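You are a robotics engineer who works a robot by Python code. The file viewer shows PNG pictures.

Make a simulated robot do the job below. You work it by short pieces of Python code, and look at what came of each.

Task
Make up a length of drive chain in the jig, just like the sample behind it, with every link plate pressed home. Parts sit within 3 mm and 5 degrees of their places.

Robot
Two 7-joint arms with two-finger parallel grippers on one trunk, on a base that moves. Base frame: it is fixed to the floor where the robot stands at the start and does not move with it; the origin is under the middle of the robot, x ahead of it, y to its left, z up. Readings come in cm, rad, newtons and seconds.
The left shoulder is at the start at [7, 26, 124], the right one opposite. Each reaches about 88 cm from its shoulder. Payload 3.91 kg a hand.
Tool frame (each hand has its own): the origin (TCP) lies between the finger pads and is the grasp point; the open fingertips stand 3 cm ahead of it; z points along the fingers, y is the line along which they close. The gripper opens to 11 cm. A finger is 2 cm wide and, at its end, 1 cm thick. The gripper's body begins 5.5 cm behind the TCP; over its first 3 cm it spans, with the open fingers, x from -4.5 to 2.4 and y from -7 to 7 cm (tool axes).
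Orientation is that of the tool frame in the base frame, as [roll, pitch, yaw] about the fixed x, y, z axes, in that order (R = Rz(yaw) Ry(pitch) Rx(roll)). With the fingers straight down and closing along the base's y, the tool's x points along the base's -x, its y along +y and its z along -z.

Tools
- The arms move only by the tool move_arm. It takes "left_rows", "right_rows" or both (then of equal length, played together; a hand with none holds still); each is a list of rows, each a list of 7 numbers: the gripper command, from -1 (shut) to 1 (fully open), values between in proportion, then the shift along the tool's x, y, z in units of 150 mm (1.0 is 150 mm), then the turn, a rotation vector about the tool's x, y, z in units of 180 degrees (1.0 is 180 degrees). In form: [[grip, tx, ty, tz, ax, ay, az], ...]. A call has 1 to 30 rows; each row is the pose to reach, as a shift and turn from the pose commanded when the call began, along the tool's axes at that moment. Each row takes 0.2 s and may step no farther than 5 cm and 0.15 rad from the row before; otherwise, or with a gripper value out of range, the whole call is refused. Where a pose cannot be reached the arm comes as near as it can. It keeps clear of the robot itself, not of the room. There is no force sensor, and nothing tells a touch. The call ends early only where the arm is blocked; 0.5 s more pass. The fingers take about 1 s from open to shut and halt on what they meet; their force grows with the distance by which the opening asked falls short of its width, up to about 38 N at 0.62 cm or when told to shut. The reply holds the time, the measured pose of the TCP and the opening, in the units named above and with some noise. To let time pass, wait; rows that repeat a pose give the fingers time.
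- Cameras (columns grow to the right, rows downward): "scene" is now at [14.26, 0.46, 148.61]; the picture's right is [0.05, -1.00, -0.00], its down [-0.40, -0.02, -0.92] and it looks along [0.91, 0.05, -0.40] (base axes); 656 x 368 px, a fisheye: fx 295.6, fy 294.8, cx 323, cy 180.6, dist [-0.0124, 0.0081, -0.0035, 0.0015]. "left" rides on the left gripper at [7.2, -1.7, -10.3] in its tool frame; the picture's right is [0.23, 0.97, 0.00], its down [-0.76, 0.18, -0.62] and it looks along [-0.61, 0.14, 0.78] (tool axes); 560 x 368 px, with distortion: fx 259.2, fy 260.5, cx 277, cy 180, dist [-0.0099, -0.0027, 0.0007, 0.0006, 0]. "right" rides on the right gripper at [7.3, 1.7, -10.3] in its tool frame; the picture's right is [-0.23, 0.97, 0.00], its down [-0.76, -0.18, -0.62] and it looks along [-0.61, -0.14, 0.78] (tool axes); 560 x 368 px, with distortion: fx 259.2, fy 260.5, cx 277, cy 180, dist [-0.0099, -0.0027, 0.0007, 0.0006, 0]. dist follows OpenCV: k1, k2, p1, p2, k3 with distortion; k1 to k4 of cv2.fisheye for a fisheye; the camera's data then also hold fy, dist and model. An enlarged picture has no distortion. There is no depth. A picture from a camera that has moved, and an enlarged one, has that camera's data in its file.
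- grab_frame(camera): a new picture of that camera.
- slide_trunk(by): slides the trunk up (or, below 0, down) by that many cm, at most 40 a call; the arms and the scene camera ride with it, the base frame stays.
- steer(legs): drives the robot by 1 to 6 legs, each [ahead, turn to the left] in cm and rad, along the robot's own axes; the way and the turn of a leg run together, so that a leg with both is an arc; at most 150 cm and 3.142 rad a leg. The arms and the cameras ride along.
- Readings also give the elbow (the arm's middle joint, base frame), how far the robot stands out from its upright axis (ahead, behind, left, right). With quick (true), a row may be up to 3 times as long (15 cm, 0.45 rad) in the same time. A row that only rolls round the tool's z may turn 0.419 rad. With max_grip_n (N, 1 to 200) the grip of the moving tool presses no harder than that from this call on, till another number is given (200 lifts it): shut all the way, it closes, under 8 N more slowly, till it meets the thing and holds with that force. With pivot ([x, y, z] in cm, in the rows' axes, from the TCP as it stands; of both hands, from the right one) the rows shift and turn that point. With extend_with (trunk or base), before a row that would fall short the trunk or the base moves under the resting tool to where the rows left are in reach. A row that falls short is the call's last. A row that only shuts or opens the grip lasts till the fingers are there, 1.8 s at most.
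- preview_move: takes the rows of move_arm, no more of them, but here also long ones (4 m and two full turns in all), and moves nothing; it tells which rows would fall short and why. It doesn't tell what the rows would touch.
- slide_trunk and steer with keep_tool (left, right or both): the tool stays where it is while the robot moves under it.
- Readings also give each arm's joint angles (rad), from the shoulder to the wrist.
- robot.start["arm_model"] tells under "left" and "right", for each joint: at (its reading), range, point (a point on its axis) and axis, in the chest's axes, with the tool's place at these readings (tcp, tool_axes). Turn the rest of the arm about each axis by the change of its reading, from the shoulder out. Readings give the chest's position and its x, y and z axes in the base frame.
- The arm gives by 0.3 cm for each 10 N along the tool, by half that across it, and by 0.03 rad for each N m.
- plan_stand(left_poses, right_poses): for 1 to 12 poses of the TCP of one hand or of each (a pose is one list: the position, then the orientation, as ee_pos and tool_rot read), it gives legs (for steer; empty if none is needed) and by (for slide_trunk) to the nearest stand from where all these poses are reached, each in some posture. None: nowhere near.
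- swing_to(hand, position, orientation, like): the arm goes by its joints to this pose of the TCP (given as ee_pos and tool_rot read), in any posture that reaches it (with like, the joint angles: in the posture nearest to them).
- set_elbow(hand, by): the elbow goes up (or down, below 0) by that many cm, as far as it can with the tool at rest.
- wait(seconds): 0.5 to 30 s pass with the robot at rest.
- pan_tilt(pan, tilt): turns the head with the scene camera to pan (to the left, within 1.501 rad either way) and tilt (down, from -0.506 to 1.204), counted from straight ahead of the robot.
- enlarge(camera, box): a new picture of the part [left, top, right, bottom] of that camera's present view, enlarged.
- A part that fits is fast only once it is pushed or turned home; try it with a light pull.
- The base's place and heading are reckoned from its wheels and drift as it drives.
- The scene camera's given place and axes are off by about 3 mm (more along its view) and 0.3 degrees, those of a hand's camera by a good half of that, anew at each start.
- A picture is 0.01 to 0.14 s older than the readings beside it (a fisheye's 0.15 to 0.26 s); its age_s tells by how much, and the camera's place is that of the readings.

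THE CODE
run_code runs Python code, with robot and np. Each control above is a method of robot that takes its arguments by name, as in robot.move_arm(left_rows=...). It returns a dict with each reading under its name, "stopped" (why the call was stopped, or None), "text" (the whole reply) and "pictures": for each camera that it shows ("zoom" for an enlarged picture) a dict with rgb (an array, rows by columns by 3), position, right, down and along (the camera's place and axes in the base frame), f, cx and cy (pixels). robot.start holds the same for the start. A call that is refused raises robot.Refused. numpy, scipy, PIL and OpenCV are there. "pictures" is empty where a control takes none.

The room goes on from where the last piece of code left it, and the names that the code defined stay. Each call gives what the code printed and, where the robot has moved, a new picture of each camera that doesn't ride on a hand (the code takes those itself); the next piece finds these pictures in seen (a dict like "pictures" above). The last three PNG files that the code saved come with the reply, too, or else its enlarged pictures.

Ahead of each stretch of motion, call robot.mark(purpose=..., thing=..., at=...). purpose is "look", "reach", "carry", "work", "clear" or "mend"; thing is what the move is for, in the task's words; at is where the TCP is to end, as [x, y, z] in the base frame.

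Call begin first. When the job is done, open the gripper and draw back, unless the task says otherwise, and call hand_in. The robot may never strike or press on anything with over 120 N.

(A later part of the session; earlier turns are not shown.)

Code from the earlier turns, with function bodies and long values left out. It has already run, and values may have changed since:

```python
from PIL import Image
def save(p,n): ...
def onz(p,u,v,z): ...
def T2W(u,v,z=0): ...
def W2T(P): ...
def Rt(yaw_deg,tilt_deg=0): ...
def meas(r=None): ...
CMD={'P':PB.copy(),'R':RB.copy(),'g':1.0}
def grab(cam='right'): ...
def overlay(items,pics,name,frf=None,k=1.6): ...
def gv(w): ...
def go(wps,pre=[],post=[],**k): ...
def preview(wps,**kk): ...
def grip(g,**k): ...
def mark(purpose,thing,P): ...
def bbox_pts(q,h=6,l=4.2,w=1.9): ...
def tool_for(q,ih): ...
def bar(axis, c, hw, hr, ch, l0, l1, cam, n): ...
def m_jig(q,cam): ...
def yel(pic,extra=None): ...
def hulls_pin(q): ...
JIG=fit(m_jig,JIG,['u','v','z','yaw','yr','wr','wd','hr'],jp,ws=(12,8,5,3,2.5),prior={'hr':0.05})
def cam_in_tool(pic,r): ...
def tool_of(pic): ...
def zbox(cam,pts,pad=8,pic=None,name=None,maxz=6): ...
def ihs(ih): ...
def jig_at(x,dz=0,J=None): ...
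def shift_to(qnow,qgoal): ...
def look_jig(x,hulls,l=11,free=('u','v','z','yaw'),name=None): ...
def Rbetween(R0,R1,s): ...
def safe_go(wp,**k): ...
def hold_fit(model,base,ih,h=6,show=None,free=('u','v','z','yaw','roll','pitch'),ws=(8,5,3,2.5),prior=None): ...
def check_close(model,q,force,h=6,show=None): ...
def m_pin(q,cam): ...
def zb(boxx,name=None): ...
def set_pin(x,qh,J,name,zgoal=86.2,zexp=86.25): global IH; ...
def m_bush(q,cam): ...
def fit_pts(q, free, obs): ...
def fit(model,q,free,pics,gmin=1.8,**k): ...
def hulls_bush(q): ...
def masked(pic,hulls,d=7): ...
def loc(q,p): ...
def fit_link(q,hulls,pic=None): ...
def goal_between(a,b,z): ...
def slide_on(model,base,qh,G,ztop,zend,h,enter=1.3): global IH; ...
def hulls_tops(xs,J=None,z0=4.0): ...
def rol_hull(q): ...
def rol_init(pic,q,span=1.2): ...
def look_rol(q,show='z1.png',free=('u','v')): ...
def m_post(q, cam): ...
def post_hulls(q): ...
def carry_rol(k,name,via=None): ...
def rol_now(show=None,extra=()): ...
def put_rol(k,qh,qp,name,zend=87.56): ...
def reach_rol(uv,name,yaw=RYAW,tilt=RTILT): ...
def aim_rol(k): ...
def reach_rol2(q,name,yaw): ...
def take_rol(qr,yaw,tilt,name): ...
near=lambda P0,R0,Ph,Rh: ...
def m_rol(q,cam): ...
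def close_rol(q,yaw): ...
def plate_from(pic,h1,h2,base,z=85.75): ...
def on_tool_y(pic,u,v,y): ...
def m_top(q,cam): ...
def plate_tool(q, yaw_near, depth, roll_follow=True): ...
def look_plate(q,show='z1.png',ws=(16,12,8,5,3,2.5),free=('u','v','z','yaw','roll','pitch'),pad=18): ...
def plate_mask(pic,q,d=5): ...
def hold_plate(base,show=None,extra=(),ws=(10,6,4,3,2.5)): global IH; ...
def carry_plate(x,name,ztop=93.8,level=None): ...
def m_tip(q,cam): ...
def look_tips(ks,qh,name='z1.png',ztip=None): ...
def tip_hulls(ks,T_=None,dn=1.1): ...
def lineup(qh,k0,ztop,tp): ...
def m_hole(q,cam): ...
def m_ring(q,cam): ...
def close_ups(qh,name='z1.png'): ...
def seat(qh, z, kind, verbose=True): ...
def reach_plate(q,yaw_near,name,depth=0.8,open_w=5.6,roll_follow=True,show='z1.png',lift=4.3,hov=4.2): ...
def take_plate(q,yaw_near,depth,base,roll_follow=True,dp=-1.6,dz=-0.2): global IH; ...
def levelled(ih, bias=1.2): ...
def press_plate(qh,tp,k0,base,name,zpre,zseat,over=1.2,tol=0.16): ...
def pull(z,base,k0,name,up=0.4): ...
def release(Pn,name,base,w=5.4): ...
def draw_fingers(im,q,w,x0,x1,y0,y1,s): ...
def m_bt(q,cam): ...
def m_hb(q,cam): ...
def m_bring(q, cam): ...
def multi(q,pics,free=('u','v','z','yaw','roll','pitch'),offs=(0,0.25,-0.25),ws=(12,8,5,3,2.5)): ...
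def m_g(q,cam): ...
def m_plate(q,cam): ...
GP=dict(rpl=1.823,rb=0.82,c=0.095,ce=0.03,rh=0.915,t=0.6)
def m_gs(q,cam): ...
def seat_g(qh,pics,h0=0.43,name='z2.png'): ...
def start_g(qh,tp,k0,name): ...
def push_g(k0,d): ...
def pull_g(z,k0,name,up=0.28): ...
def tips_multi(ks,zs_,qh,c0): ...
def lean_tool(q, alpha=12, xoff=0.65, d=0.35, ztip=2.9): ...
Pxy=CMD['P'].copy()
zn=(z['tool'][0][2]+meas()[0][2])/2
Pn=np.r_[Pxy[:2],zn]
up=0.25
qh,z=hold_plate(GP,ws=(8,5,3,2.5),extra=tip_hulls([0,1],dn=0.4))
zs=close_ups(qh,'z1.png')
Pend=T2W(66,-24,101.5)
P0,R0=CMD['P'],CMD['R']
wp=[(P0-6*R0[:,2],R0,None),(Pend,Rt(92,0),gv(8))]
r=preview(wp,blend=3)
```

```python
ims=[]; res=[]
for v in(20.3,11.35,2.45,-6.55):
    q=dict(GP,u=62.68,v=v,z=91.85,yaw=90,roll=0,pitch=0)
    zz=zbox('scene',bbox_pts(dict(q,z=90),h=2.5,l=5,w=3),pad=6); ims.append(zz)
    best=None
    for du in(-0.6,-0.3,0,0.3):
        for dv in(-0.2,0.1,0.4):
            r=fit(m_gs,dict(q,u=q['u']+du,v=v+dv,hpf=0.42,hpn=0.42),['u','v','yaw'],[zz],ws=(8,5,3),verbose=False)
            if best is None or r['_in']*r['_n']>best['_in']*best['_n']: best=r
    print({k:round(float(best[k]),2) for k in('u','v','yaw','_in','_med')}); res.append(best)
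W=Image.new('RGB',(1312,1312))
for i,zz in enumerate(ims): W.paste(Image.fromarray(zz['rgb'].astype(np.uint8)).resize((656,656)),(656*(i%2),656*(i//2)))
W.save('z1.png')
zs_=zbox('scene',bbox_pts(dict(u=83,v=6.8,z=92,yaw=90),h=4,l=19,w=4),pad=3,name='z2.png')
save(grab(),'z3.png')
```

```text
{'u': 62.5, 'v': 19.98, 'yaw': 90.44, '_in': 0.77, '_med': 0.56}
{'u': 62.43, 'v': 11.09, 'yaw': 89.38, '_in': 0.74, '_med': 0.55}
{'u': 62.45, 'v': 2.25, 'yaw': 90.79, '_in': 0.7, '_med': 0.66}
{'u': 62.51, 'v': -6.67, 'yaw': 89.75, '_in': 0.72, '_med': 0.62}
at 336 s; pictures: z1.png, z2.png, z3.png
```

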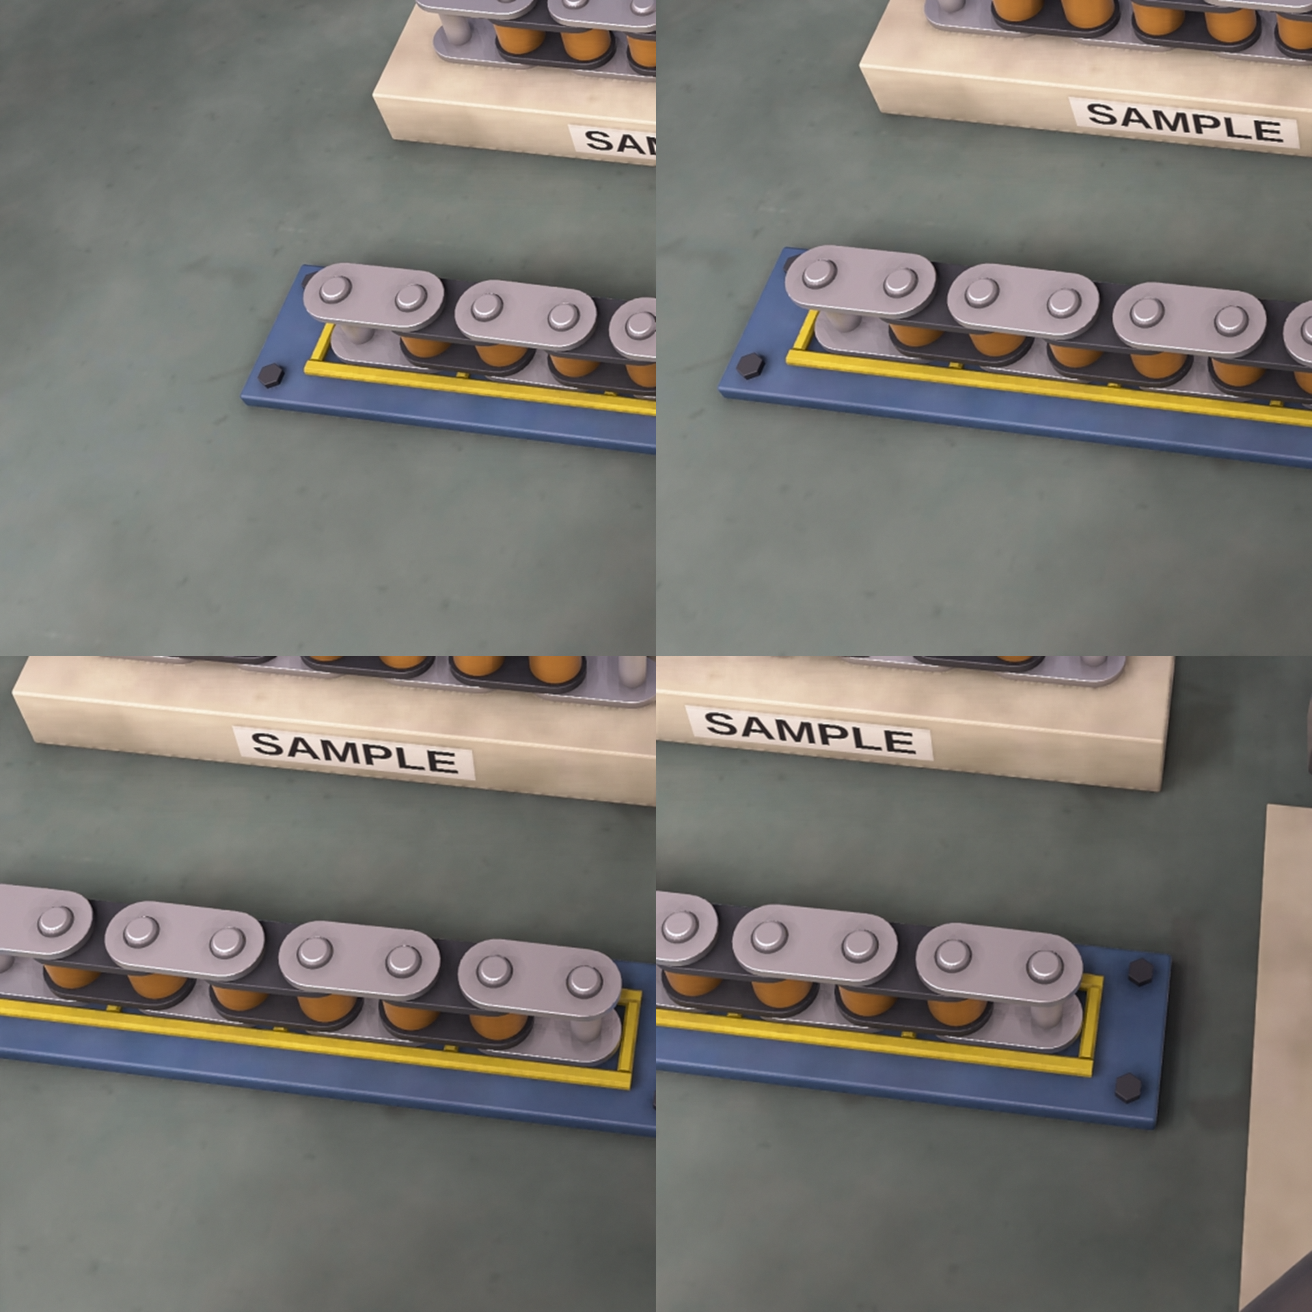

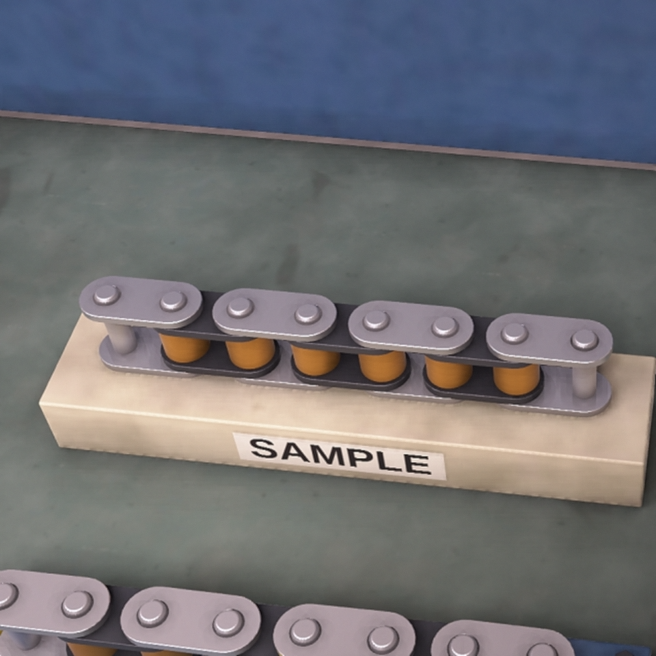

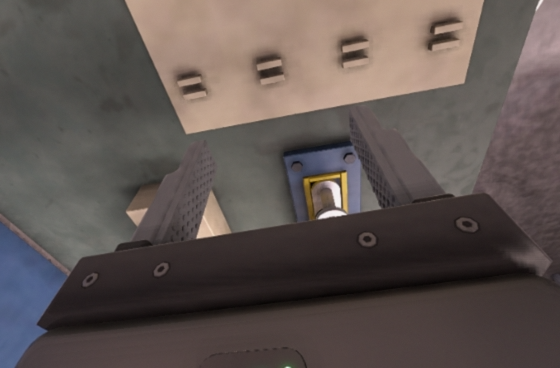

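```python
print(jig_at(0))
save(z,'z1.png')
```

```text
{'u': np.float64(62.58), 'v': np.float64(6.7), 'z': 86.22, 'yaw': 90.1}
at 336 s; pictures: z1.png
```

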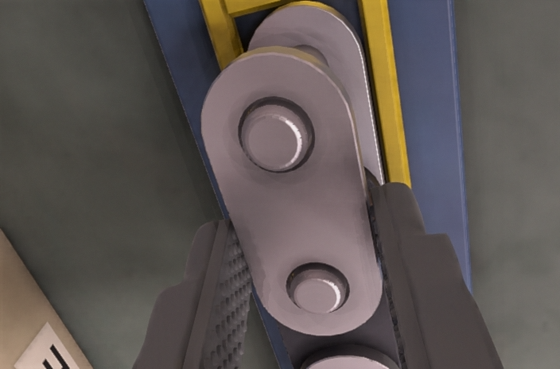

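```python
print({k:v for k,v in JIG.items() if not k.startswith('_')})
zA=zbox('scene',bbox_pts(jig_at(0),l=19.5),pad=3)
qs4=[]
for r in res:
    qs4.append(fit(m_gs,r,['u','v','yaw'],[zA],ws=(5,3,2.5),verbose=False))
# yellow rails: near rail's two outer ends, picked from the yellow mask
rgb=zA['rgb'].astype(int); Y=(rgb[...,0]>140)&(rgb[...,1]>120)&(rgb[...,2]<80)&(rgb[...,1]>0.78*rgb[...,0])
yy,xx=np.nonzero(Y); ztop=JIG['z']+JIG['hr']/2
pts=np.array([W2T(onz(zA,x,y,ztop)) for x,y in zip(xx,yy)])
near_=pts[pts[:,0]<np.percentile(pts[:,0],70)]
v0,v1=np.percentile(near_[:,1],[0.2,99.8]); vc=(v0+v1)/2
print('near rail ends',round(v0,2),round(v1,2),'centre',round(vc,2),'length',round(v1-v0,2))
print('plate v from centre',[round(float(q['v']-vc),2) for q in qs4],'u',[round(float(q['u']),2) for q in qs4],'yaw',[round(float(q['yaw']),1) for q in qs4])
overlay([(m_gs,q) for q in qs4],[zA],'z1.png',k=2)
```

```text
{'u': 62.58, 'v': 6.7, 'z': 86.22, 'yaw': 90.1, 'pp': 9.0, 'yr': 2.2942281127023385, 'wr': 0.4253222497486379, 'wd': 0.40547866301432206, 'hr': 0.2766219648212855, 'ch': 0.15}
near rail ends -11.37 24.59 centre 6.61 length 35.96
plate v from centre [13.3, 4.46, -4.38, -13.32] u [62.5, 62.43, 62.44, 62.5] yaw [90.2, 89.3, 90.7, 89.7]
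at 336 s; pictures: z1.png
```

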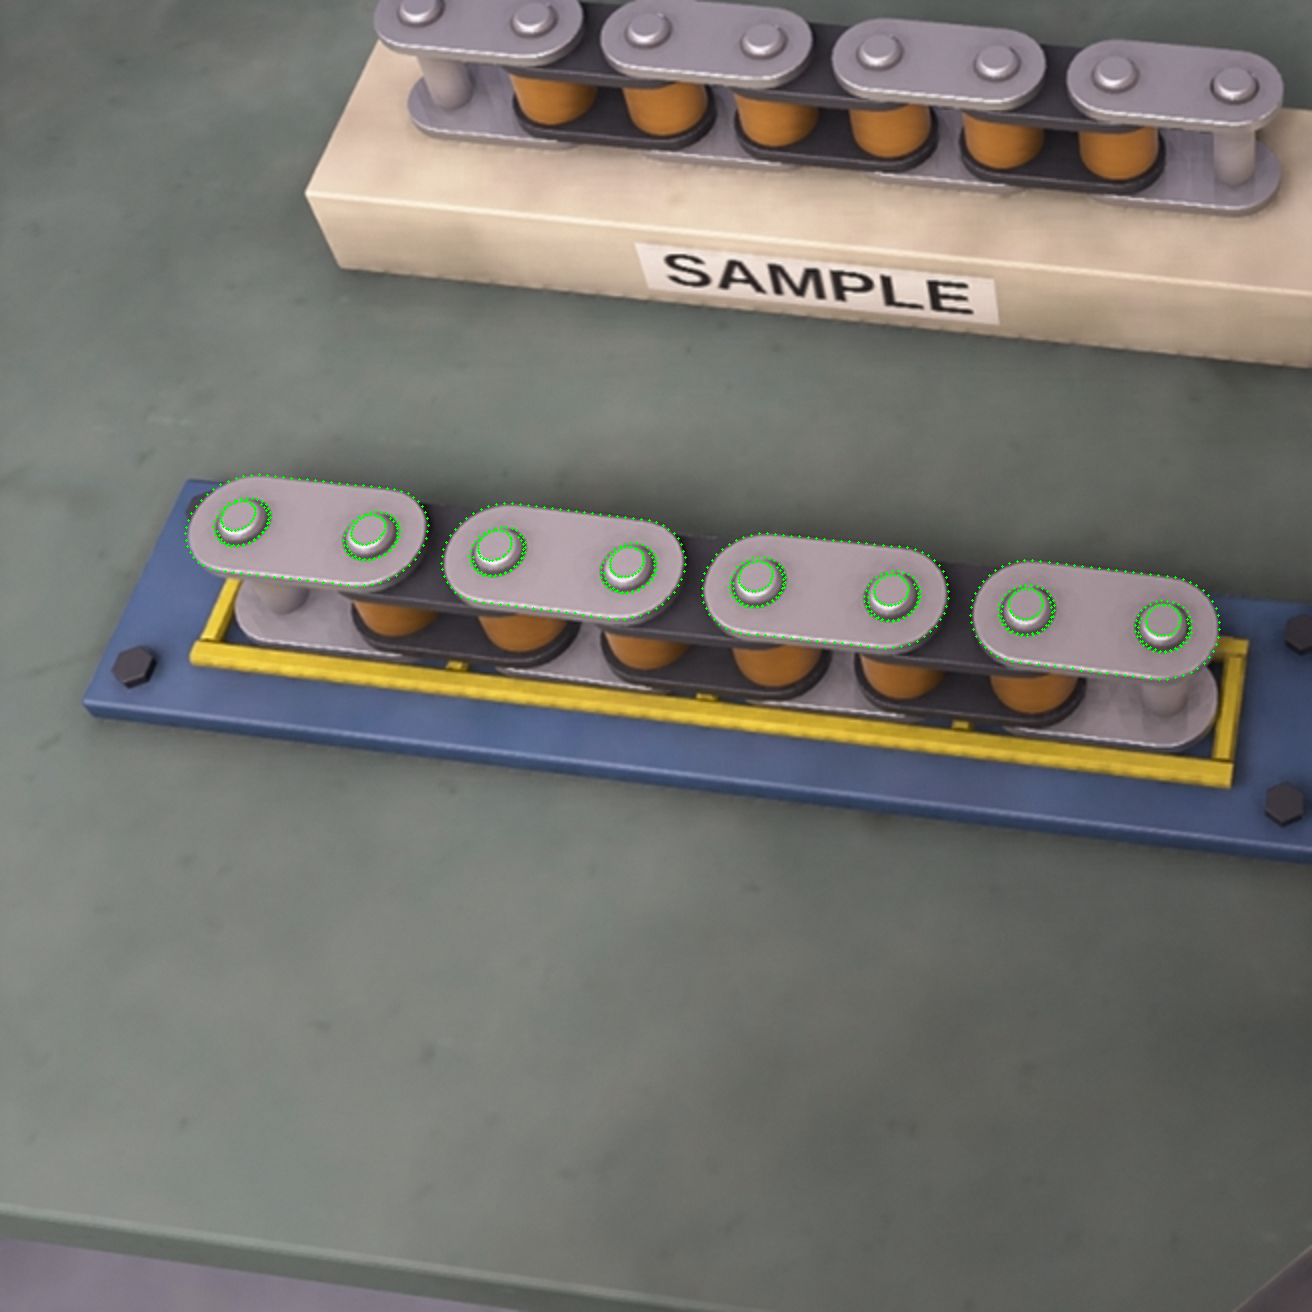

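Request:
hand_in()

```text
Handed in.
```

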